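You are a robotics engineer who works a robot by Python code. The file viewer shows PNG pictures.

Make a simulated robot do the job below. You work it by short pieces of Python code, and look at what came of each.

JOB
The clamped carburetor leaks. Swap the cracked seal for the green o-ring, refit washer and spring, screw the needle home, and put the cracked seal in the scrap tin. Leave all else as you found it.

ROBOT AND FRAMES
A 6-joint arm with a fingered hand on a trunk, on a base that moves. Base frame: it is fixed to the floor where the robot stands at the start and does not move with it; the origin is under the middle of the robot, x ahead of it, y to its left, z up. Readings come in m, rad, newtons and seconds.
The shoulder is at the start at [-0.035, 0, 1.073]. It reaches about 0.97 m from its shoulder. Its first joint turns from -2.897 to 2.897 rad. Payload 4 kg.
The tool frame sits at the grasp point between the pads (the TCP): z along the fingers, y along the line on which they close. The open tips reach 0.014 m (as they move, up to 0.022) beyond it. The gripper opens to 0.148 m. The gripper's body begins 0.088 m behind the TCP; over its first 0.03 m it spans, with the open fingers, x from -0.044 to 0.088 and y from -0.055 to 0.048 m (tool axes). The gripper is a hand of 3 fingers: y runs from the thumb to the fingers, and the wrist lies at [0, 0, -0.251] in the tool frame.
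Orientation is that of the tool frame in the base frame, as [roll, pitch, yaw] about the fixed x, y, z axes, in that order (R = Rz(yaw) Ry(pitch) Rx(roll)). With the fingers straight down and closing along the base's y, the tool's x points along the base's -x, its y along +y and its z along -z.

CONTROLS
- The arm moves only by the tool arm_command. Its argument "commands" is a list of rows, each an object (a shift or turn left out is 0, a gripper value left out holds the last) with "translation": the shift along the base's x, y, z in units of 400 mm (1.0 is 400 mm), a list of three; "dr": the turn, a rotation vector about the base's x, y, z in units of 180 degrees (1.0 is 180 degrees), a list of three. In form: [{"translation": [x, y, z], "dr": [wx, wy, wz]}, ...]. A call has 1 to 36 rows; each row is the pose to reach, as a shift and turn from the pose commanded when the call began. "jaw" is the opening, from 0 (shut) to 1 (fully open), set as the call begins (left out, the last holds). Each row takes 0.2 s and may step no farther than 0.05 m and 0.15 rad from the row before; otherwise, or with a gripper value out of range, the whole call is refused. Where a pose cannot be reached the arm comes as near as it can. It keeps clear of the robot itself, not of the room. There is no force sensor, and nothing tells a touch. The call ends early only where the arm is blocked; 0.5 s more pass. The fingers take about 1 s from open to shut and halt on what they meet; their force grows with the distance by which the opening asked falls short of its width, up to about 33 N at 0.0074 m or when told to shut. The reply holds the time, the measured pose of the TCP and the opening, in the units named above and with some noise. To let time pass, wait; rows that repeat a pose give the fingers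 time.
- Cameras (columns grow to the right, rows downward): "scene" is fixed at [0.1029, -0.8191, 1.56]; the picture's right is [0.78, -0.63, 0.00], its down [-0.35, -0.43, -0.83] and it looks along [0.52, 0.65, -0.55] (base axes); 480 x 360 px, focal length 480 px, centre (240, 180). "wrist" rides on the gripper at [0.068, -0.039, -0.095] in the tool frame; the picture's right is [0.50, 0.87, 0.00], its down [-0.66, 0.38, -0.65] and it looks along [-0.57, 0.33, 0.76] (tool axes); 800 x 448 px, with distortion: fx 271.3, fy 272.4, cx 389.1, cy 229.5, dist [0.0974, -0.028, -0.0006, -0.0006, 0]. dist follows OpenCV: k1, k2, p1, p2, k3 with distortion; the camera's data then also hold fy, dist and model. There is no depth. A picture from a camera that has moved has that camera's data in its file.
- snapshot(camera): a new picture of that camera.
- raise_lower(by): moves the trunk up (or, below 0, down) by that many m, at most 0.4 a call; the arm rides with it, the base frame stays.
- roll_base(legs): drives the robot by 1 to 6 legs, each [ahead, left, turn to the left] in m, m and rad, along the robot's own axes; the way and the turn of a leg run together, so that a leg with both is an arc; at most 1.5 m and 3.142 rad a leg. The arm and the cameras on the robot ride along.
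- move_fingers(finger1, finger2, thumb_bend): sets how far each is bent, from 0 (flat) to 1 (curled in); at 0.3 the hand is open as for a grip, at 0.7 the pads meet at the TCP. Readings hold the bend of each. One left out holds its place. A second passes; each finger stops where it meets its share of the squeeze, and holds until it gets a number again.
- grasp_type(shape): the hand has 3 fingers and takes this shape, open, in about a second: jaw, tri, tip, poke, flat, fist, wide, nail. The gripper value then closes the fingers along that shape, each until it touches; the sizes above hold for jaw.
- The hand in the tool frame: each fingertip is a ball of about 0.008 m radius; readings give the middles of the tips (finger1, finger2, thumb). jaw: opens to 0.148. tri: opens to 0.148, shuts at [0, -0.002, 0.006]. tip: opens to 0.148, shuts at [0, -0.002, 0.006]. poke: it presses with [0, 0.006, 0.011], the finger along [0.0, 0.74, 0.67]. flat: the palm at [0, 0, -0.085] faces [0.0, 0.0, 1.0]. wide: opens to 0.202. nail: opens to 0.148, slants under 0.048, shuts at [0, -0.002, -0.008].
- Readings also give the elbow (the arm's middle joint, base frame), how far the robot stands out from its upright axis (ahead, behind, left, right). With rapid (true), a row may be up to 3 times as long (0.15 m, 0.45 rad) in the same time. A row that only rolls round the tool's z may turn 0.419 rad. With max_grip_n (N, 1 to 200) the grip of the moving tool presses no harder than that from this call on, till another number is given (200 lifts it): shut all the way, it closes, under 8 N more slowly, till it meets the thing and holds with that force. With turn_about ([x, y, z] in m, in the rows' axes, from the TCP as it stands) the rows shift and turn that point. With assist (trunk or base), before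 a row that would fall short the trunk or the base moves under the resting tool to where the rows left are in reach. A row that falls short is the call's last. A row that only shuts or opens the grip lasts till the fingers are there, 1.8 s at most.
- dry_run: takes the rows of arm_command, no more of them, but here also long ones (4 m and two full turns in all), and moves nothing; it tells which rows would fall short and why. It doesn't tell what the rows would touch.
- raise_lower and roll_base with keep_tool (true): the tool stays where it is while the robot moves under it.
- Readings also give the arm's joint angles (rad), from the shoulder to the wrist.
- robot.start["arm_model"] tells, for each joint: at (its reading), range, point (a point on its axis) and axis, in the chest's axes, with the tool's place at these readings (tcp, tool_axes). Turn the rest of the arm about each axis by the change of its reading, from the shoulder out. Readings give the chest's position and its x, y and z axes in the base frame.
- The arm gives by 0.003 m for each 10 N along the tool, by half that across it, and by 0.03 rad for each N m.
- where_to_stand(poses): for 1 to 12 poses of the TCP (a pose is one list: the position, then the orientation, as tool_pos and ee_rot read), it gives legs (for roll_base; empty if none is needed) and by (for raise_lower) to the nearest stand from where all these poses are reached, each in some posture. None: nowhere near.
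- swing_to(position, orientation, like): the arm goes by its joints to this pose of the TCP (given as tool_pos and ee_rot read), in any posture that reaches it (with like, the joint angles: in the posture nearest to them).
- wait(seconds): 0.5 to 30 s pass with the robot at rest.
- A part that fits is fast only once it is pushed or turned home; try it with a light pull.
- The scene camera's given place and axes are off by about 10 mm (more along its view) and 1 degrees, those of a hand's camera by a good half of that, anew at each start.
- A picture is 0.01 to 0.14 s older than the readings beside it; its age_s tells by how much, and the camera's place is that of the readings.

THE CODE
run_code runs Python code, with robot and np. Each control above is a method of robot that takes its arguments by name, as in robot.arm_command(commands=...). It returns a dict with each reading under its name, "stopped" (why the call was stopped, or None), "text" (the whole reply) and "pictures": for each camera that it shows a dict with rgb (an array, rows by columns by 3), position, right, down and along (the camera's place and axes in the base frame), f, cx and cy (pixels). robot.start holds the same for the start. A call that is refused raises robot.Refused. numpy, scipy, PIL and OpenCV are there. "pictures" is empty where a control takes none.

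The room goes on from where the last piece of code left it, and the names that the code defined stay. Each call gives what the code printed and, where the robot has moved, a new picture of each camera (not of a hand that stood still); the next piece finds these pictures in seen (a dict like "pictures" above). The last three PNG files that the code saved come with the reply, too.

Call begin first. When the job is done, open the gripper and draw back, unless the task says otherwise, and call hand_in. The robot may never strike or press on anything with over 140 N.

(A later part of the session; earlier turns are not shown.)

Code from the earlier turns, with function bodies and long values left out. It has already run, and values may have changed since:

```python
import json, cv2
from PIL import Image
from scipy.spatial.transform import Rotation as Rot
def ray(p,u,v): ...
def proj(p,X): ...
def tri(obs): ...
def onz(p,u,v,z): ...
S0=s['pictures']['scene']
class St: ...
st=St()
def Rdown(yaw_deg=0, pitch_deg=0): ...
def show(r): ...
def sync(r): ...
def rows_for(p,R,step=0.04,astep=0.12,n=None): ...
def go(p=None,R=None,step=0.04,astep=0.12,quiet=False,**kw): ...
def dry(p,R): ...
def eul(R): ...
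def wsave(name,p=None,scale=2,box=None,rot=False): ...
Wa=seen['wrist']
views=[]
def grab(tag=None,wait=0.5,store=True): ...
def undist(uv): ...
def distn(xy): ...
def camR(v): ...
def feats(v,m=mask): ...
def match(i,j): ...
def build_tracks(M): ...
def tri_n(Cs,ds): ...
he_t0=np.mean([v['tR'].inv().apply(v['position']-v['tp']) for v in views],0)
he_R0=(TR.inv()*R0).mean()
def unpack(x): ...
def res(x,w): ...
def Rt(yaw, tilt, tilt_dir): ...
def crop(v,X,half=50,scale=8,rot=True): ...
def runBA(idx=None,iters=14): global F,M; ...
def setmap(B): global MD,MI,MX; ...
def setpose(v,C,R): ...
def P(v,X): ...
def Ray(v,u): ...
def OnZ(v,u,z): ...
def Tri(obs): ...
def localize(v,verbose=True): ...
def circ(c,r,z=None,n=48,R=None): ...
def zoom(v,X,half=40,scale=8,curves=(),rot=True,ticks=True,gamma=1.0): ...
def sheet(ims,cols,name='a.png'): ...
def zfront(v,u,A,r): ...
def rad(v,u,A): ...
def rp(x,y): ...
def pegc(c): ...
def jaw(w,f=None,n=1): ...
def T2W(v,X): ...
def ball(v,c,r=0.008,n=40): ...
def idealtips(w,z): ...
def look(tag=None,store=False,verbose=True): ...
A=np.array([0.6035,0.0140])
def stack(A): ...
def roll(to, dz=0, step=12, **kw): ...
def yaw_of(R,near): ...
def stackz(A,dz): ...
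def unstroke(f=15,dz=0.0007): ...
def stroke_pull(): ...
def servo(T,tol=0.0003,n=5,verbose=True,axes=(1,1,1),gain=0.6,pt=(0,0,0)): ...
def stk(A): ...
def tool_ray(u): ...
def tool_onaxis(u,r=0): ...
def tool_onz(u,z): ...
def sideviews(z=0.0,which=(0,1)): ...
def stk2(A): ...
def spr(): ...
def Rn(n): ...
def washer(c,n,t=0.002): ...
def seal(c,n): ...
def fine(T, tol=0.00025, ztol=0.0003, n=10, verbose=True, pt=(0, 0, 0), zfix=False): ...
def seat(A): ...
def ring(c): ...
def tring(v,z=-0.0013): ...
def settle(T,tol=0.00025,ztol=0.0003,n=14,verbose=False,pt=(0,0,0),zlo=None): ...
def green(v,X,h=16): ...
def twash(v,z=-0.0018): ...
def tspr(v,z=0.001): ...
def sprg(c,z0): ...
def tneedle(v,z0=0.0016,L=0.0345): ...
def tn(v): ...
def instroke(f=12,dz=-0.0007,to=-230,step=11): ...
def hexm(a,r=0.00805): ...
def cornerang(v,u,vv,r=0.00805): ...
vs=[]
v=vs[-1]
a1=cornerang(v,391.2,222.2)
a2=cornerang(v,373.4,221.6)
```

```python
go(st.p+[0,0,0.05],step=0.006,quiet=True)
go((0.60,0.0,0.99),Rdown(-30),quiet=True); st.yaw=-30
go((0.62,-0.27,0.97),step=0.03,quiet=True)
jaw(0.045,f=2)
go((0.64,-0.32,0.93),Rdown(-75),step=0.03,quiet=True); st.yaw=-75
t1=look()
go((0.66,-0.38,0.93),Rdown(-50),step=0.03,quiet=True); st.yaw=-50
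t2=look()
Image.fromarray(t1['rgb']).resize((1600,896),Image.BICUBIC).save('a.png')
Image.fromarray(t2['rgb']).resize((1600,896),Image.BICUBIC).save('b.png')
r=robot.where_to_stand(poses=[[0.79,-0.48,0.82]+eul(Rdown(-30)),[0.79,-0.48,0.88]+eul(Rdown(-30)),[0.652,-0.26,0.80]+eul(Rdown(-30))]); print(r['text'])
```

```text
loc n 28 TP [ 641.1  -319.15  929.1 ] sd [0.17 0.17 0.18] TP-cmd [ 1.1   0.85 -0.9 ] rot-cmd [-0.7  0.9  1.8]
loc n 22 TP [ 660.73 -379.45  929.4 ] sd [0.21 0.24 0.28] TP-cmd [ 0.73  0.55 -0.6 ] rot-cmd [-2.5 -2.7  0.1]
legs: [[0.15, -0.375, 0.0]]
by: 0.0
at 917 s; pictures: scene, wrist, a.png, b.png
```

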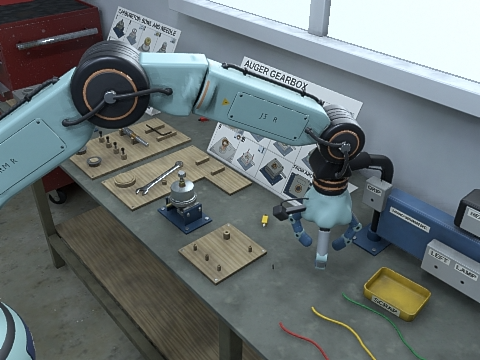

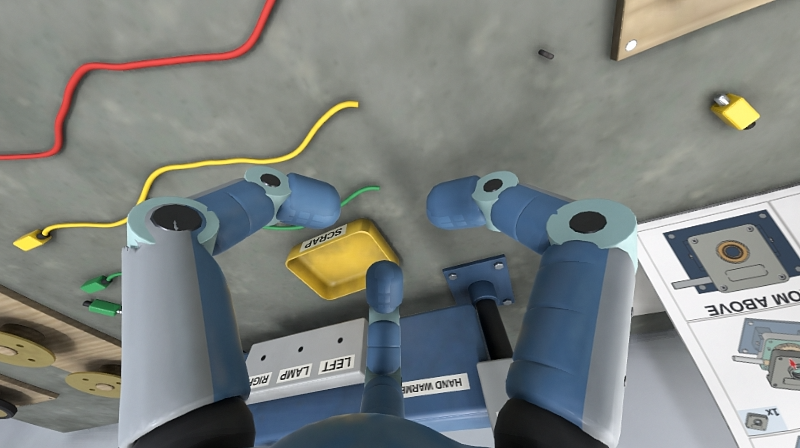

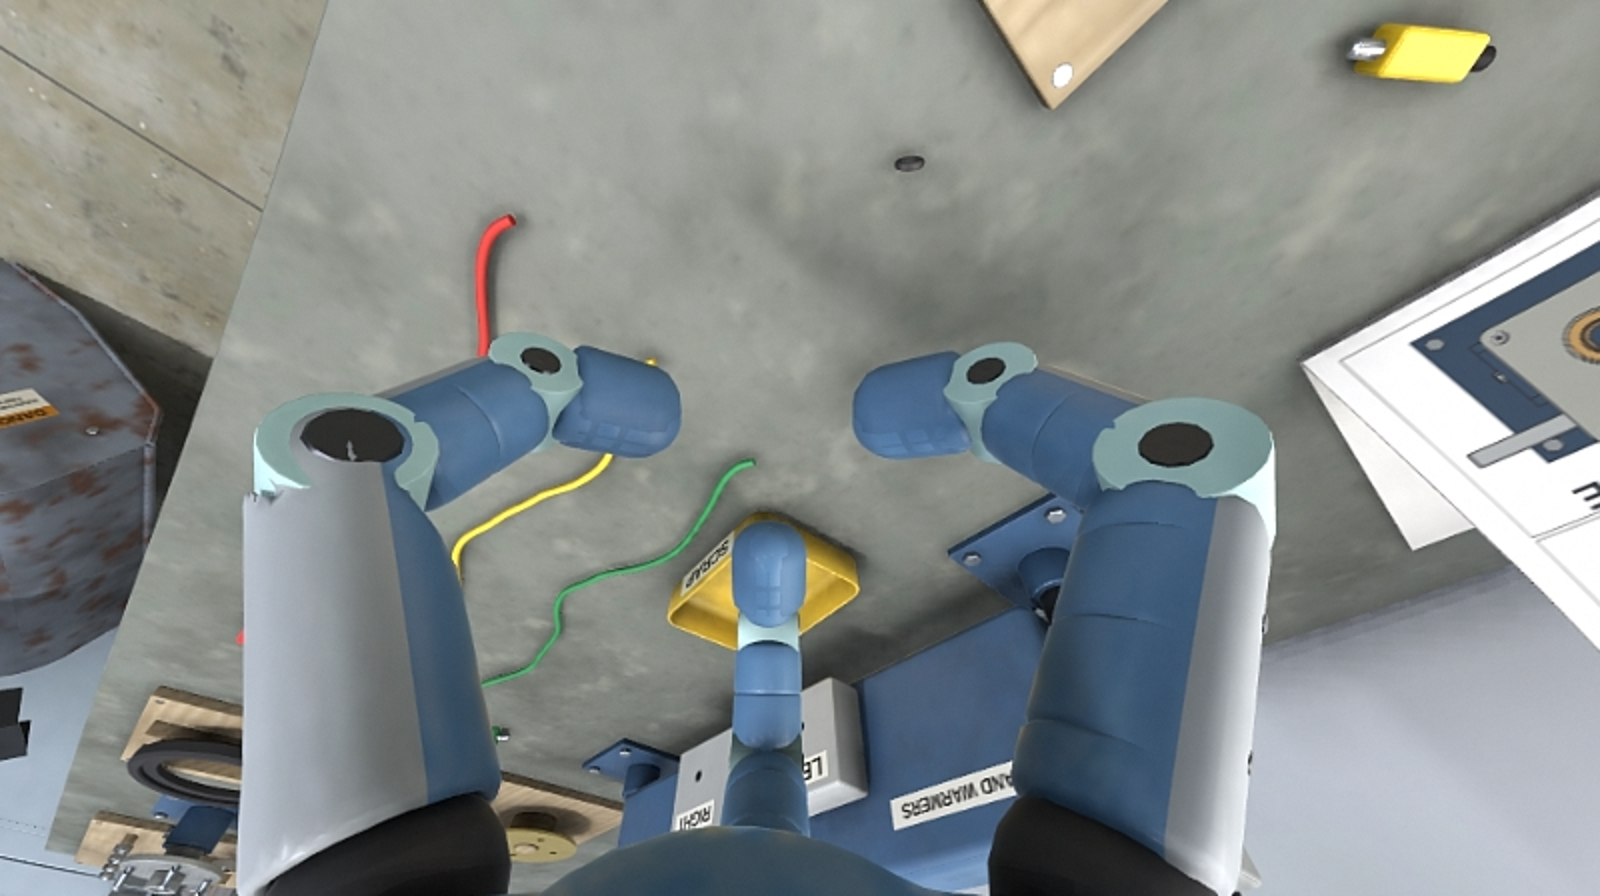

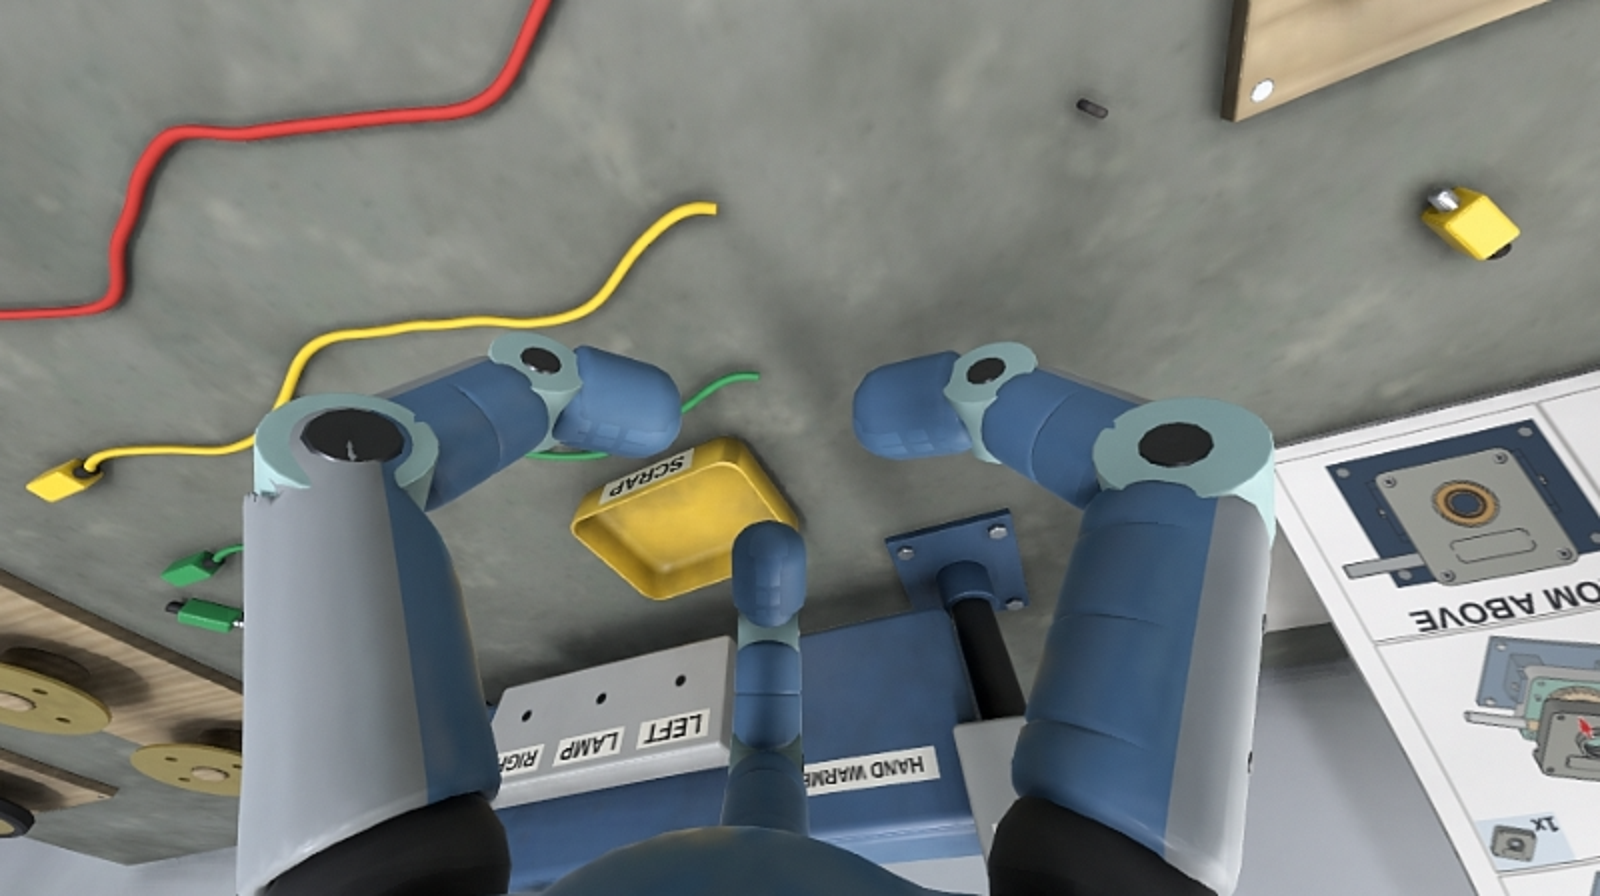

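```python
h=lambda a,b:np.array([a/2,b/2])
print('tin c1',Tri([(t1,h(668,619)),(t2,h(571,526))]))
print('green end',Tri([(t1,h(753,462)),(t2,h(758,376))]))
print('box hole LEFT',Tri([(t1,h(803,726)),(t2,h(680,680))]),'lamp',Tri([(t1,h(697,776)),(t2,h(526,716))]))
print('box corner',Tri([(t1,h(831,679)),(t2,h(729,636))]))
zr=Tri([(t1,h(668,619)),(t2,h(571,526))])[0][2]
for u in [(571,526),(656,599),(735,462),(800,527)]: print('rim',OnZ(t2,h(*u),zr))
print('grip end',tri([(S0,970/3,503/3),(Wa,248,293)]))
print('seal',Tri([(t1,h(909,163)),(t2,h(1092,109))]), OnZ(t2,h(1079,103),0.8058),OnZ(t2,h(1106,114),0.8058))
for t in (0,10,20):
    dry((0.785,-0.475,0.82),Rt(-30,t,-30))
```

```text
tin c1 (array([ 0.7587, -0.5344,  0.8259]), array([0.1, 0.1]))
green end (array([ 0.7126, -0.4056,  0.8075]), array([0.2, 0.2]))
box hole LEFT (array([ 0.8673, -0.5144,  0.8661]), array([0.2, 0.2])) lamp (array([ 0.8612, -0.6169,  0.8726]), array([0.1, 0.2]))
box corner (array([ 0.8571, -0.4788,  0.85  ]), array([0.3, 0.4]))
rim [ 0.7588 -0.5344  0.8259]
rim [ 0.8369 -0.5232  0.8259]
rim [ 0.7453 -0.4301  0.8259]
rim [ 0.8027 -0.4143  0.8259]
grip end (array([ 0.7288, -0.2997,  1.0566]), [0.0041, 0.0041])
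seal (array([ 0.6537, -0.2602,  0.8059]), array([0.2, 0.2])) [ 0.6504 -0.2643  0.8058] [ 0.6571 -0.2558  0.8058]
would fall short: row 1 (row 1: the arm is stretched; short by 0.097 m and 0.175 rad; no clear posture reaches the last pose from here; it does with the base 0.2 m ahead and 0.0 to the left; with assist the robot looks for a place from which the rows are in reach)
fingertips at the last pose, as now bent (base frame): [[0.771, -0.448, 0.828], [0.816, -0.474, 0.828], [0.771, -0.5, 0.828]]
would fall short: row 1 (row 1: the arm is stretched; short by 0.056 m and 0.122 rad; no clear posture reaches the last pose from here; it does with the base 0.1 m ahead and 0.0 to the left; it does with the tool turned by [-0.262, -0.454, 0.0] rad about the base axes; with assist the robot looks for a place from which the rows are in reach)
fingertips at the last pose, as now bent (base frame): [[0.77, -0.448, 0.823], [0.814, -0.473, 0.832], [0.77, -0.499, 0.828]]
every row is in reach
fingertips at the last pose, as now bent (base frame): [[0.77, -0.448, 0.818], [0.812, -0.472, 0.836], [0.768, -0.499, 0.827]]
at 917 s; pictures: scene, wrist
```

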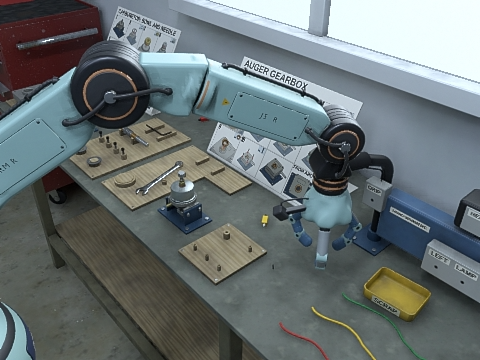

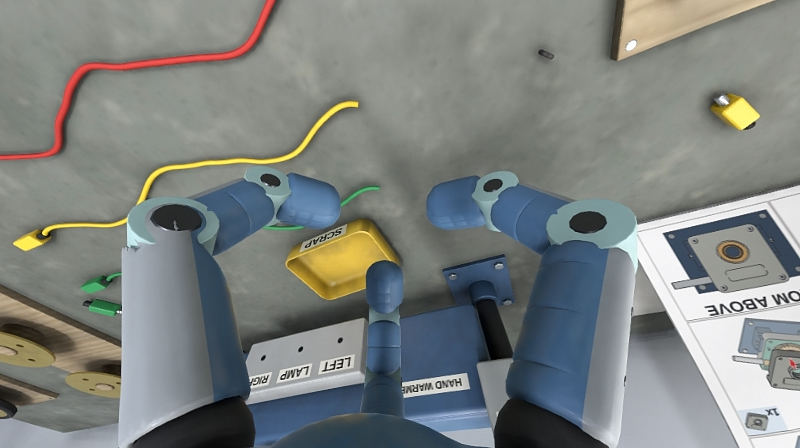

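```python
go((0.56,-0.38,0.95),Rdown(-30),step=0.025,quiet=True); st.yaw=-30
go((0.54,-0.25,1.02),step=0.03,quiet=True); g1=look()
r=robot.roll_base(legs=[[0.03,-0.27,0.0]]); sync(r); print(r['stopped'],r['robot x, y, heading'],r['tool_pos'])
go((0.56,-0.42,1.02),Rdown(-30),step=0.03,quiet=True); g2=look()
Image.fromarray(np.vstack([g1['rgb'],g2['rgb']])).resize((1400,1568),Image.BICUBIC).save('a.png')
for t in (0,10,15):
    dry((0.785,-0.475,0.82),Rt(-30,t,0))
```

```text
loc n 235 TP [ 539.92 -249.75 1019.72] sd [0.11 0.09 0.15] TP-cmd [-0.08  0.25 -0.28] rot-cmd [ 3.5  0.3 -0.6]
None [0.1571, -0.3449, -0.009] [0.5674, -0.518, 1.0189]
loc n 133 TP [ 559.13 -420.86 1020.71] sd [0.21 0.21 0.33] TP-cmd [-0.87 -0.86  0.71] rot-cmd [ 3.3  0.9 -1.3]
every row is in reach
fingertips at the last pose, as now bent (base frame): [[0.77, -0.449, 0.829], [0.815, -0.475, 0.829], [0.77, -0.501, 0.829]]
every row is in reach
fingertips at the last pose, as now bent (base frame): [[0.769, -0.449, 0.826], [0.813, -0.475, 0.834], [0.769, -0.501, 0.826]]
every row is in reach
fingertips at the last pose, as now bent (base frame): [[0.768, -0.449, 0.825], [0.812, -0.475, 0.836], [0.768, -0.501, 0.825]]
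at 925 s; pictures: scene, wrist, a.png
```

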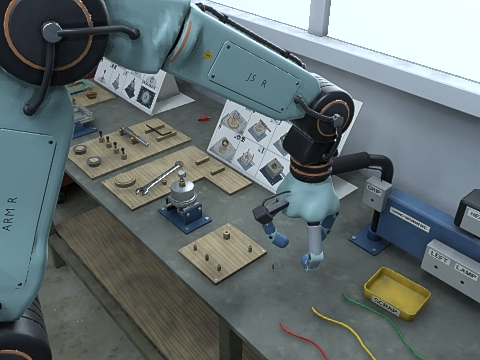

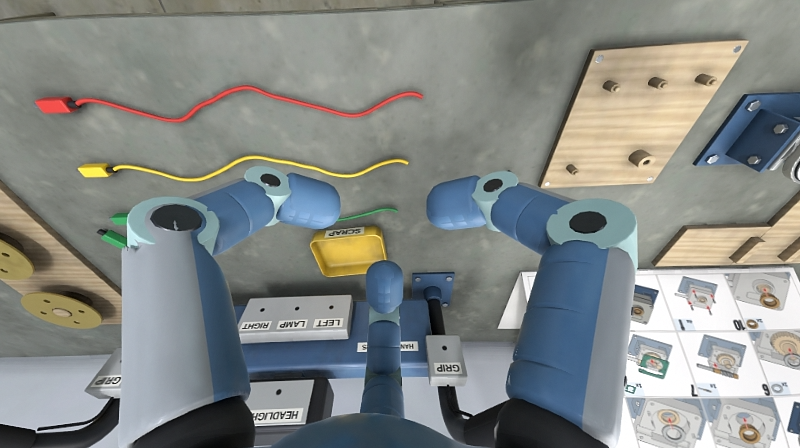

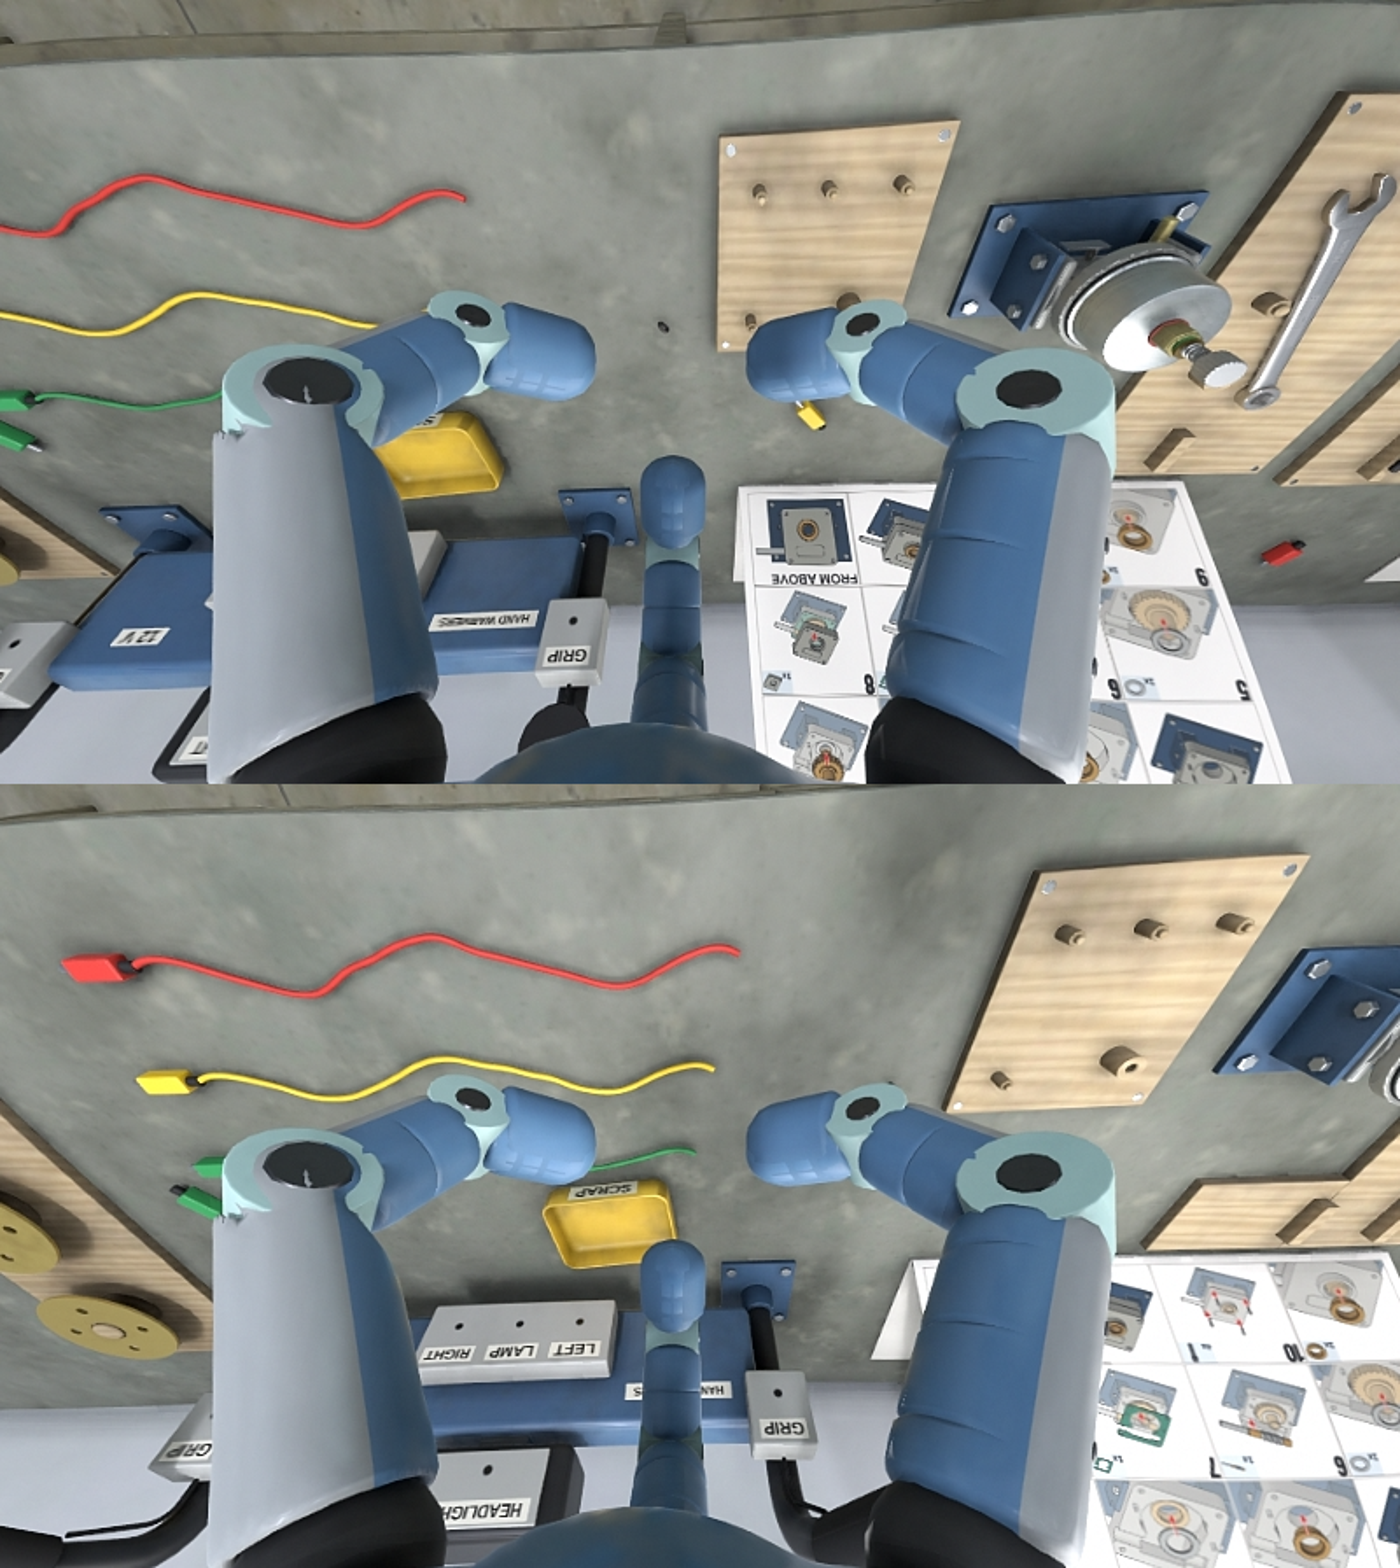

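```python
Wa2=dict(Wa); Rr=camR(Wa)*he_R0.inv(); Wa2['tR']=Rr; Wa2['tp']=Wa['position']-Rr.apply(he_t0); Wa2['cp']=Wa2['tp']; Wa2['cR']=Rr; localize(Wa2)
print(Tri([(Wa2,np.array([248,293.])),(views[34],np.array([475,343.]))]))
sheet([zoom(Wa2,(255,305),50,5),zoom(views[34],(490,335),50,5)],2)
```

```text
loc n 426 TP [ 557.61 -147.93 1142.15] sd [0.18 0.15 0.14] TP-cmd [-0.51 -0.64  1.2 ] rot-cmd [-1.1  0.1 -1.2]
(array([ 0.7316, -0.3057,  1.0529]), array([1.2, 1.1]))
at 925 s; pictures: a.png
```

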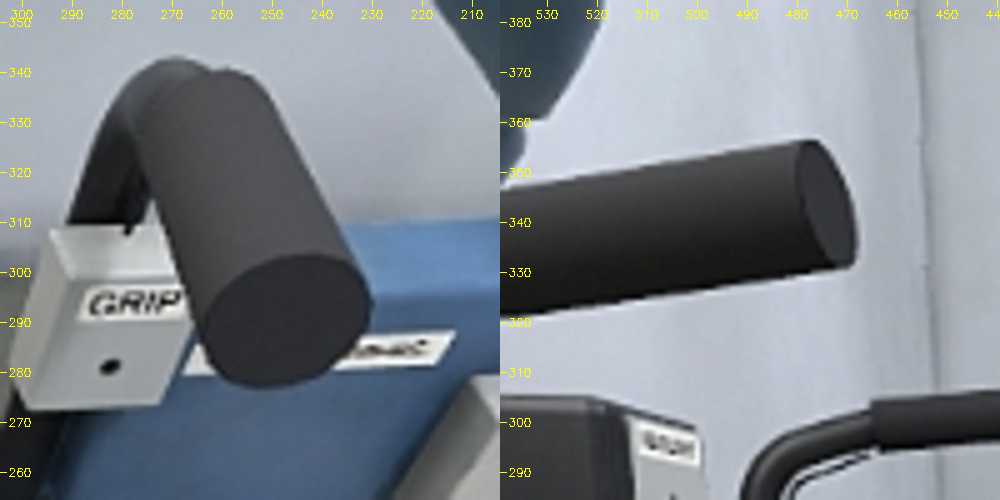

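```python
jaw(0.024,f=2)
go((0.58,-0.27,0.93),Rdown(-8),step=0.03,quiet=True); st.yaw=-8
go((0.62,-0.262,0.835),step=0.02,quiet=True); v0=look()
go((0.6535,-0.2602,0.825),step=0.008,quiet=True); v1=look()
OLD=np.array([0.6537,-0.2602,0.8059])
Rring=Rot.from_euler('z',142,degrees=True)*Rot.from_euler('y',90,degrees=True)
sheet([zoom(v,OLD,30,8,[circ(OLD,0.0053,R=Rring,n=24)],gamma=0.8) for v in (v0,v1)],2)
print(st.last['text'])
```

```text
loc n 28 TP [ 620.47 -263.34  835.58] sd [0.11 0.12 0.13] TP-cmd [ 0.47 -1.34  0.58] rot-cmd [-1.2 -2.6 -1.6]
loc n 30 TP [ 654.01 -261.34  825.7 ] sd [0.1  0.11 0.12] TP-cmd [ 0.51 -1.14  0.7 ] rot-cmd [-1.6 -2.9 -2.3]
t: 931.9
tool_pos: [0.6526, -0.2613, 0.8255]
ee_rot: [3.142, 0.002, 3.001]
grip_width: 0.0245
shape: nail
bend: [0.69, 0.69, 0.57]
fingertips: [[0.0162, 0.0096, -0.0087], [-0.0167, 0.01, -0.0085], [-0.0002, -0.0194, -0.0078]]
joint angles: [-0.162, 0.599, 0.0, 1.674, -0.044, 0.7, -1.243]
elbow: [0.4046, -0.3048, 1.3179]
trunk travel left (down, up): [-0.225, 0.092]
robot x, y, heading: [0.1572, -0.3452, -0.009]
stands out: [0.568, 0.302, 0.357, 0.26]
chest position: [0.0904, -0.3434, 1.0776]
chest axes: [[0.9857, -0.0061, -0.1686], [0.0062, 1.0, 0.0], [0.1686, -0.001, 0.9857]]
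at 932 s; pictures: scene, wrist, a.png
```

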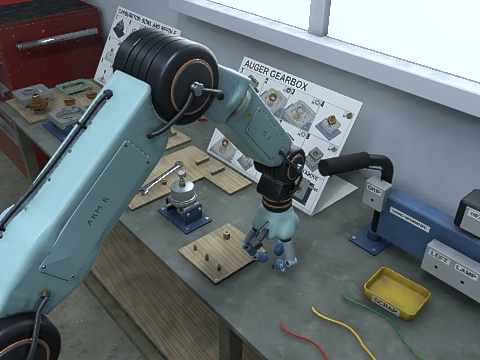

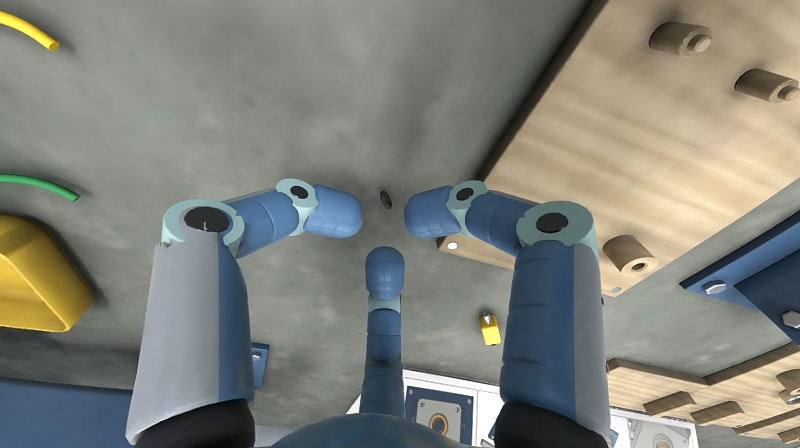

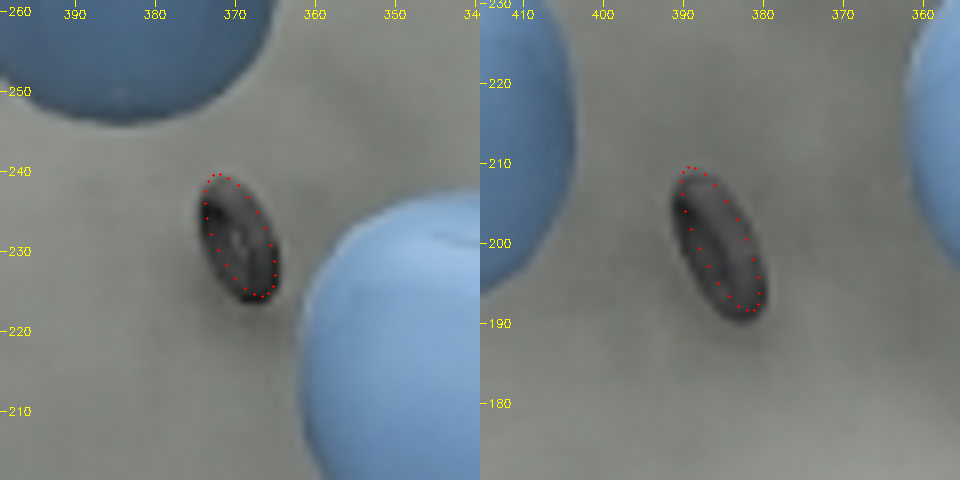

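```python
go((0.6530,-0.2592,0.8012),step=0.005,quiet=True); v1=look()
jaw(0.0,f=2); v2=look(); print(v2['w'],v2['tips'])
go(st.p+[0,0,0.004],step=0.002,quiet=True); v3=look()
vs=[v1,v2,v3]
for k in range(3):
    for j in range(2):
        go(st.p+[-0.005,0,0],quiet=True); go(st.p+[0.005,0,0],quiet=True)
    v=localize(grab(wait=2,store=False),False); vs.append(v); print(st.last['t'],v['w'])
sheet([zoom(v,(383,228),28,8,[],gamma=0.7) for v in vs],3)
```

```text
loc n 8 TP [ 653.16 -260.96  802.38] sd [0.2  0.19 0.19] TP-cmd [ 0.16 -1.76  1.18] rot-cmd [-0.7 -2.5 -1.4]
loc n 12 TP [ 653.21 -261.07  802.53] sd [0.14 0.16 0.17] TP-cmd [ 0.21 -1.87  1.33] rot-cmd [-1.3 -2.2 -0.6]
0.0033 [[ 0.0092  0.0045 -0.0076]
 [-0.0085  0.0041 -0.008 ]
 [ 0.0005 -0.0101 -0.0078]]
loc n 9 TP [ 653.43 -261.2   805.94] sd [0.12 0.16 0.17] TP-cmd [ 0.43 -2.    0.74] rot-cmd [-0.1 -1.7 -0.1]
941.2 0.0033
945.3 0.0033
949.4 0.0033
at 949 s; pictures: scene, wrist, a.png
```

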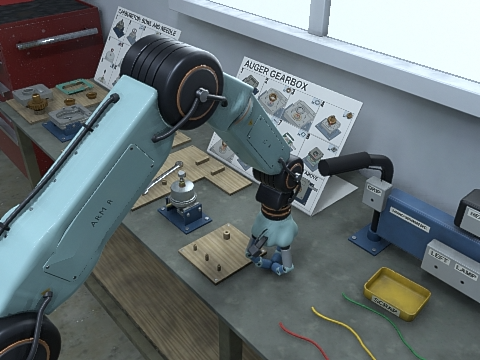

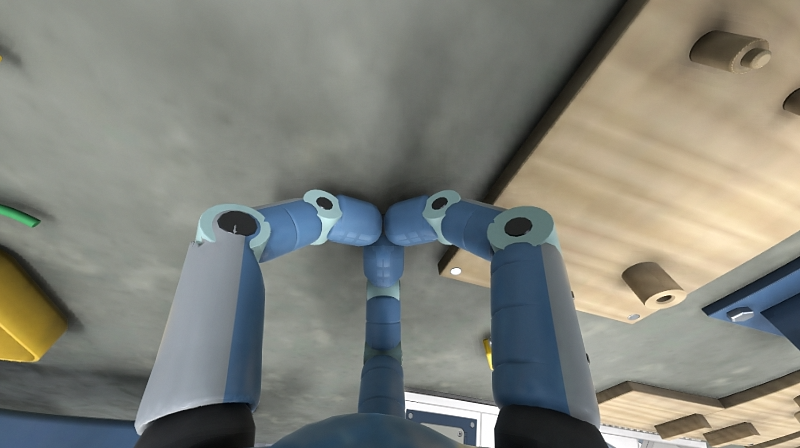

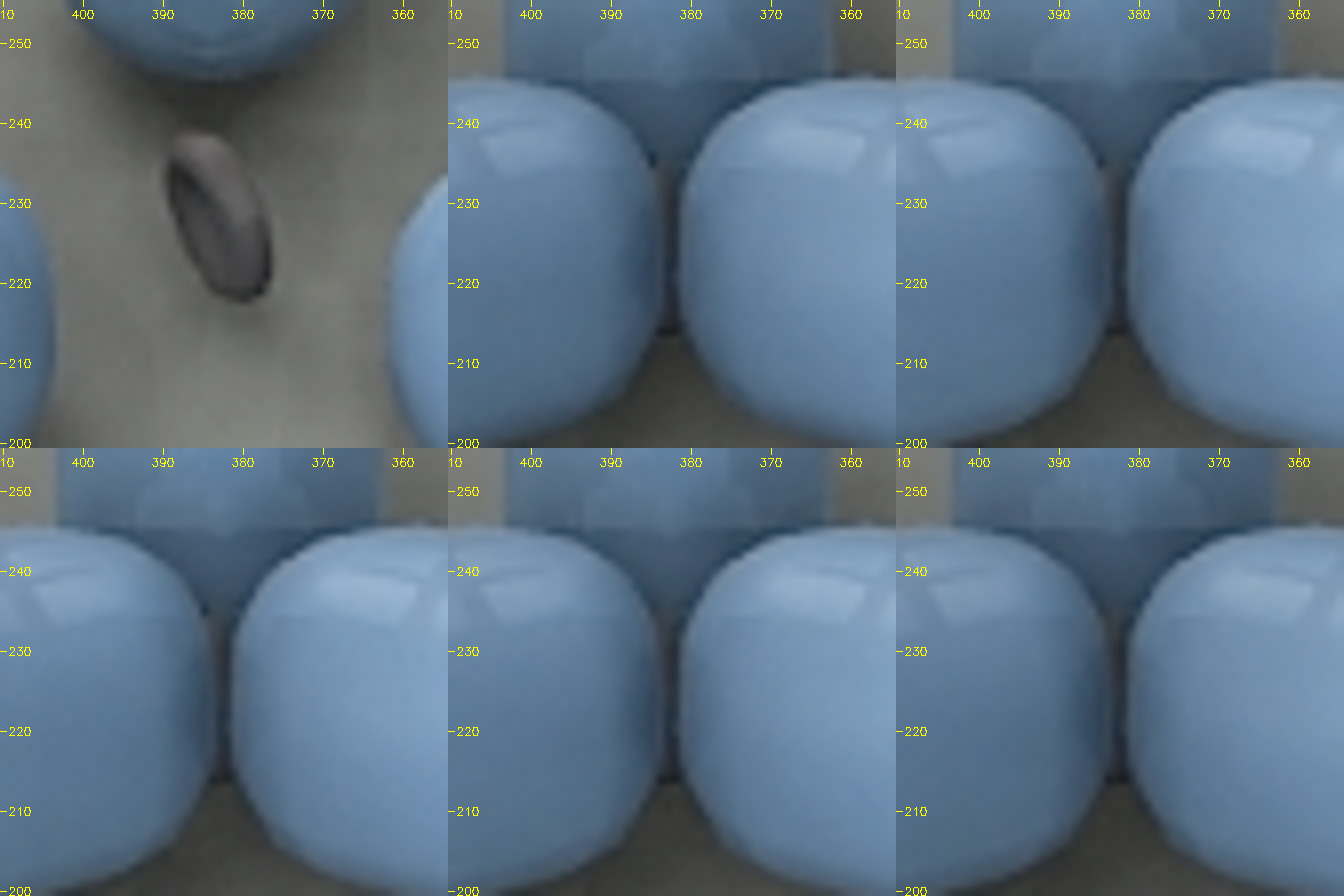

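```python
go((0.645,-0.27,0.825),step=0.01,quiet=True)
r=go((0.62,-0.32,0.83),step=0.015,quiet=True); print(r['grip_width'])
r=go((0.63,-0.455,0.835),Rt(-8,5,0),step=0.02,quiet=True); print(r['grip_width'])
r=go((0.70,-0.47,0.85),step=0.02,quiet=True); print(r['grip_width'])
if r['grip_width']>0.0015:
    r=go((0.788,-0.473,0.85),step=0.015); v=look(); print(v['w'])
    Image.fromarray(zoom(v,(383,205),140,3,[np.array([[0.788,-0.473,z] for z in np.linspace(0.802,0.826,5)])])).save('a.png')
```

```text
0.0033
0.0033
0.0033
t 956.4 pos [0.7872, -0.4737, 0.8521] rot [3.124, 0.086, 3.003] w 0.0033 stop None q [0.199, 0.853, 0.0, 1.061, 0.065, 0.976, -1.665]
loc n 15 TP [ 787.9  -474.39  851.27] sd [0.44 0.52 0.4 ] TP-cmd [-0.1  -1.39  1.27] rot-cmd [ 2.7 -3.8 -1.2]
0.0033
at 957 s; pictures: scene, wrist, a.png
```

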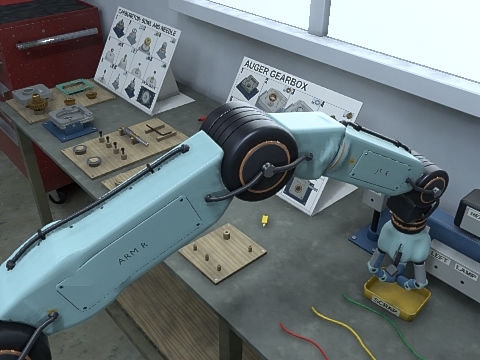

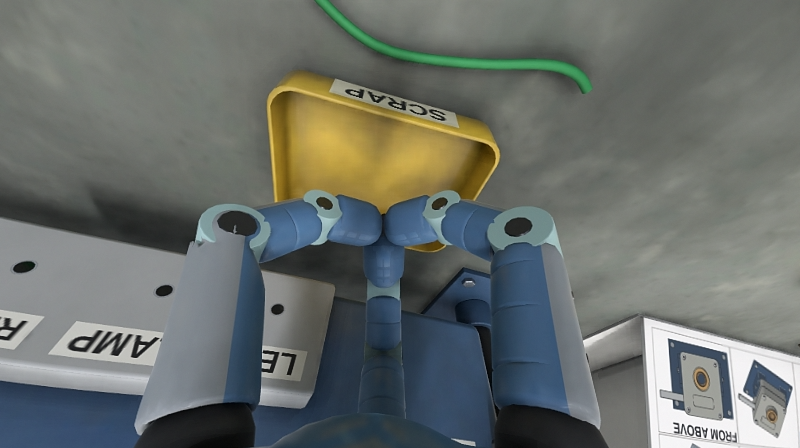

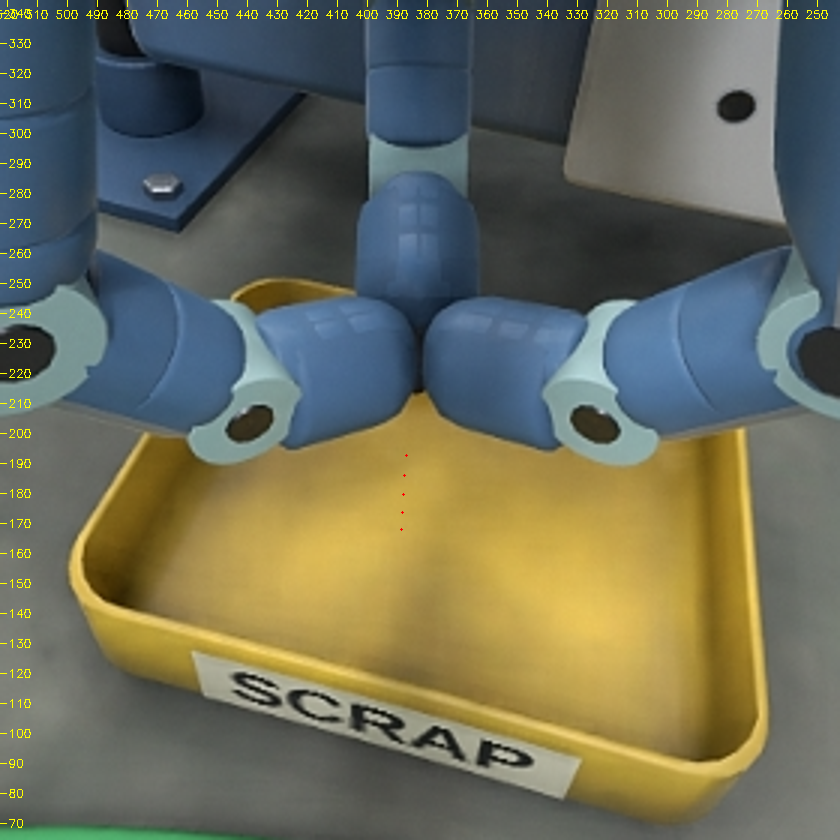

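```python
go((0.788,-0.473,0.818),step=0.006,quiet=True); print(st.last['grip_width'],st.last['tool_pos'])
jaw(0.014); robot.wait(seconds=1)
go((0.788,-0.473,0.86),step=0.008,quiet=True)
jaw(0.03)
go((0.76,-0.473,0.875),step=0.015,quiet=True); robot.wait(seconds=2); v=look()
Image.fromarray(zoom(v,(383,190),110,4,[],ticks=False)).save('a.png')
```

```text
0.0032 [0.7881, -0.4729, 0.8188]
loc n 35 TP [ 759.74 -474.    875.99] sd [0.33 0.4  0.36] TP-cmd [-0.26 -1.    0.99] rot-cmd [ 1.2 -4.7 -1.2]
at 966 s; pictures: scene, wrist, a.png
```

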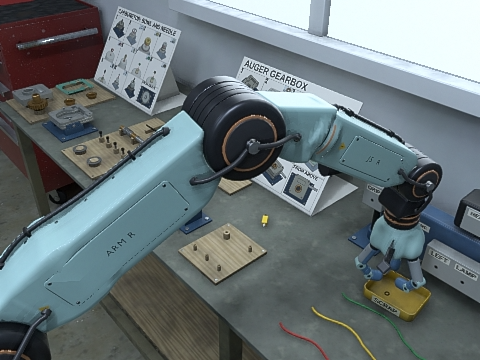

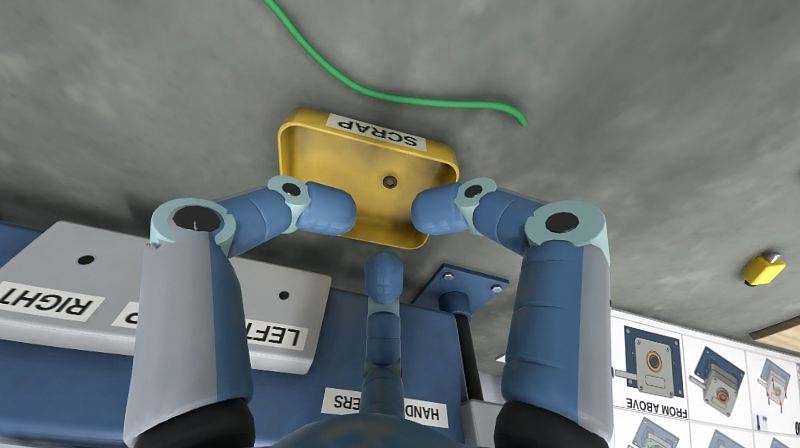

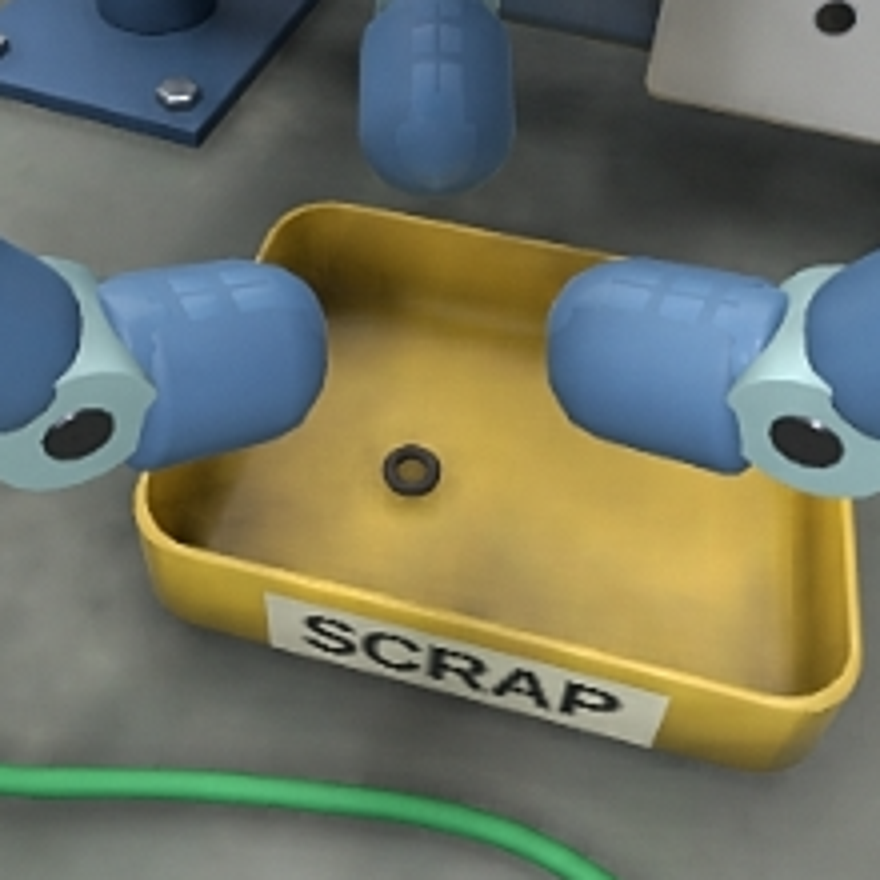

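```python
go((0.62,-0.47,0.90),Rdown(-30),step=0.025,quiet=True); st.yaw=-30
go((0.55,-0.42,1.04),step=0.03,quiet=True)
r=robot.roll_base(legs=[[-0.025,0.0,0.0],[0,0.27,0.0]]); sync(r); print(r['stopped'],r['robot x, y, heading'],r['tool_pos'])
go((0.604,0.012,1.03),Rdown(-30),quiet=True)
robot.grasp_type(shape='wide')
go((0.604,0.012,1.0),Rdown(-120),quiet=True)
go((0.604,0.005,0.98),Rt(-120,40,-90),quiet=True)
go((0.604,-0.022,0.93),Rt(-120,40,-90),step=0.02,quiet=True); s3=look()
go((0.604,0.005,0.99),Rt(-120,40,-90),step=0.03,quiet=True)
go((0.604,0.012,1.02),Rdown(-120),quiet=True)
go((0.604,0.012,1.02),Rdown(-30),quiet=True); st.yaw=-30
sheet([zoom(v,[*A,0.913],62,6,stackz(A,0)) for v in (views[34],s3)],2)
```

```text
None [0.1314, -0.0723, -0.005] [0.5282, -0.1496, 1.0434]
loc n 42 TP [602.78 -23.84 927.35] sd [0.26 0.23 0.23] TP-cmd [-1.22 -1.84 -2.65] rot-cmd [ 0.7 -3.3 -6.2]
at 987 s; pictures: scene, wrist, a.png
```

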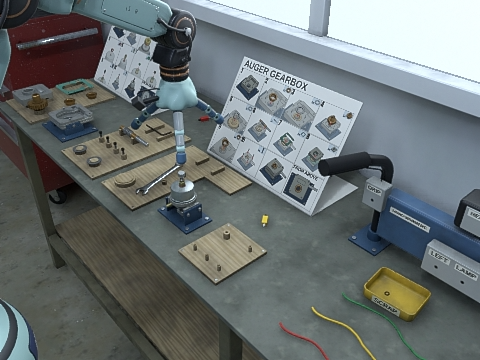

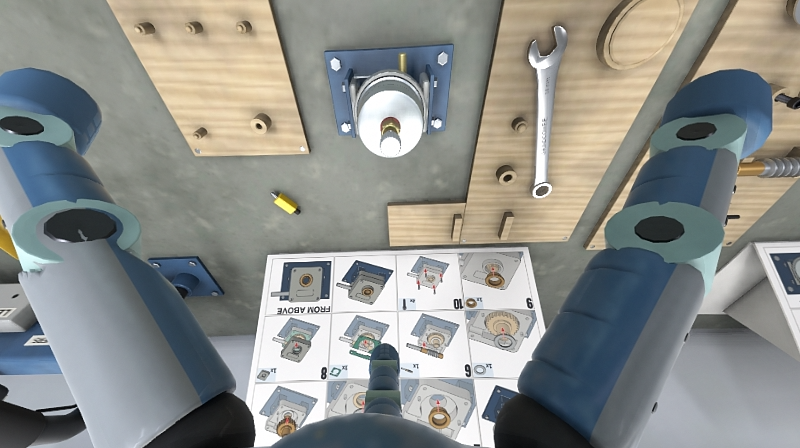

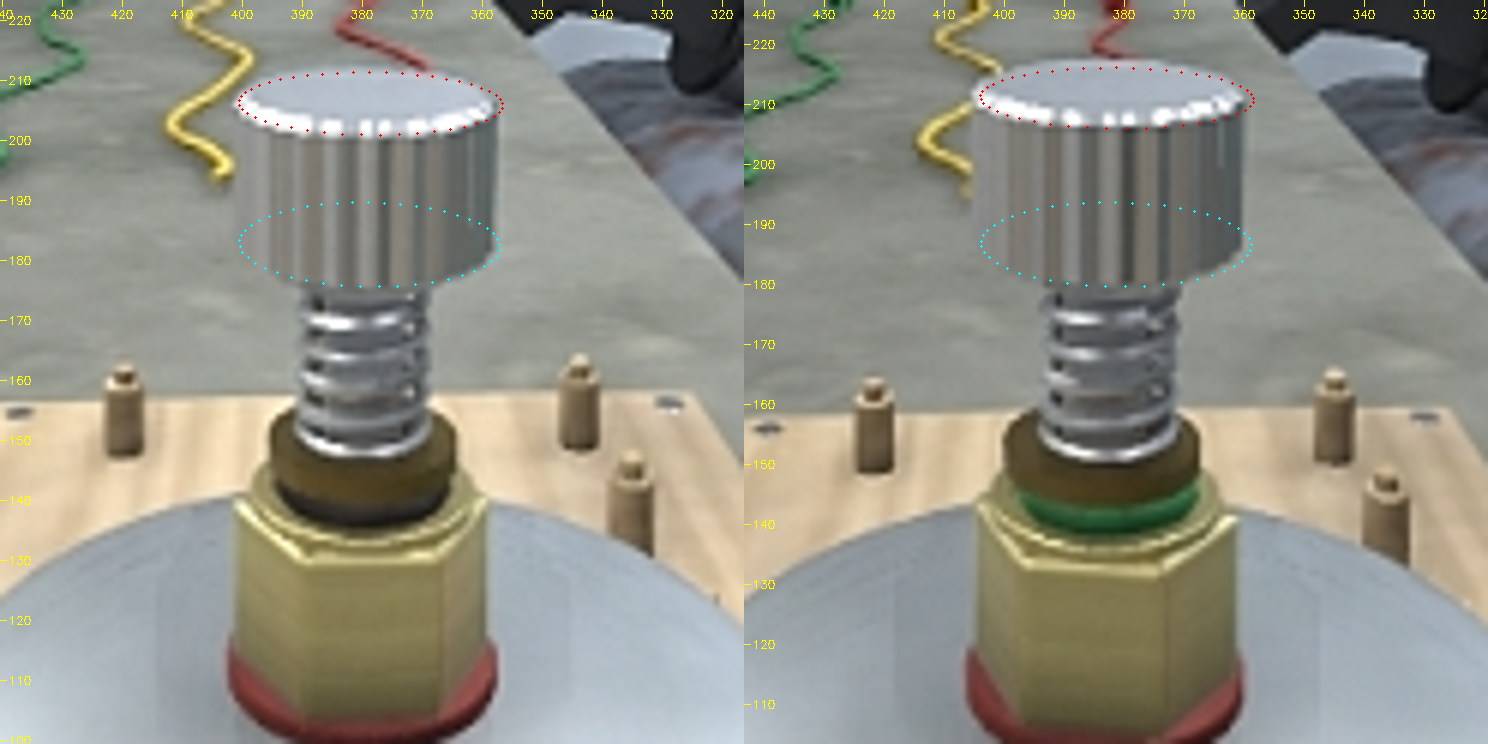

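```python
robot.grasp_type(shape='jaw'); jaw(0.148,f=200)
go((0.50,-0.10,1.09),step=0.03,quiet=True)
r=go((0.36,-0.33,1.10),Rdown(-30),step=0.03)
Sf=robot.snapshot(camera='scene')['pictures']['scene']
Image.fromarray(np.hstack([cv2.resize(x['rgb'][:, 60:],None,fx=2,fy=2,interpolation=cv2.INTER_CUBIC) for x in (S0,Sf)])).save('a.png')
print(cornerang(s3,396.2,132.6),cornerang(s3,373.6,132.4))
```

```text
t 992.7 pos [0.3591, -0.3303, 1.0974] rot [3.14, -0.002, 2.615] w 0.1477 stop None q [0.878, -0.12, 0.0, 1.976, 0.143, 1.185, -1.976]
(np.float64(50.56140492432247), np.float64(0.9038377545285813)) (np.float64(108.1134957759983), np.float64(0.9045556024324013))
at 993 s; pictures: scene, wrist, a.png
```

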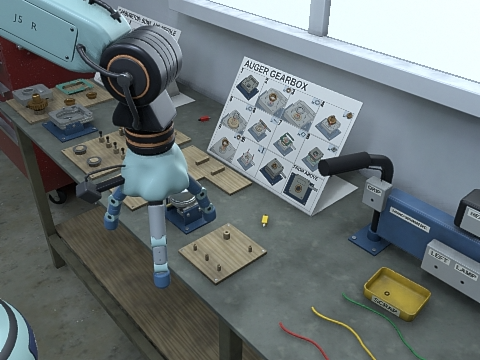

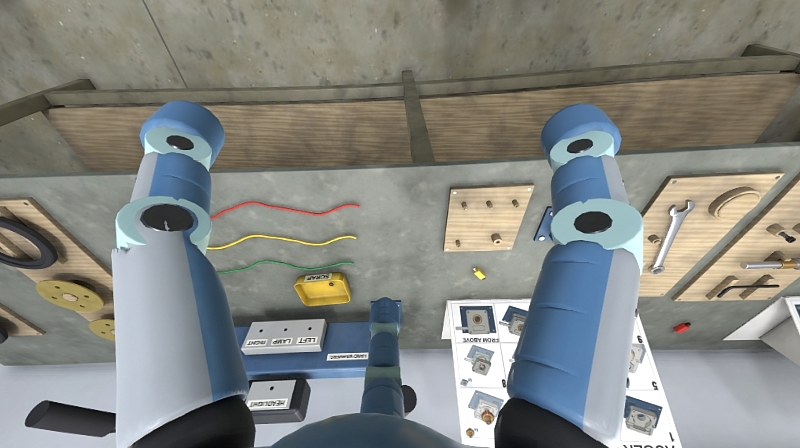

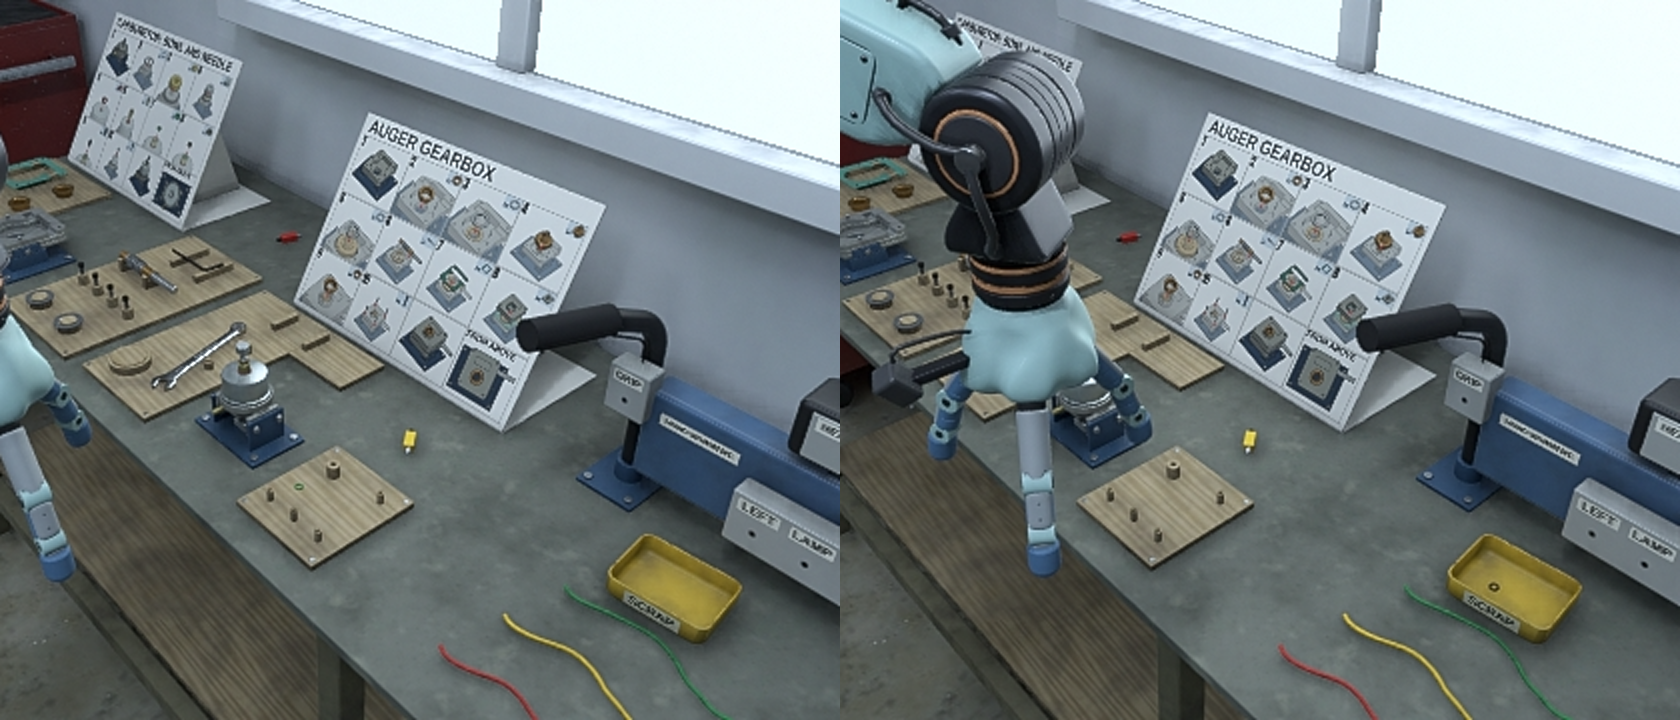

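Request:
hand_in()

```text
Handed in.
```

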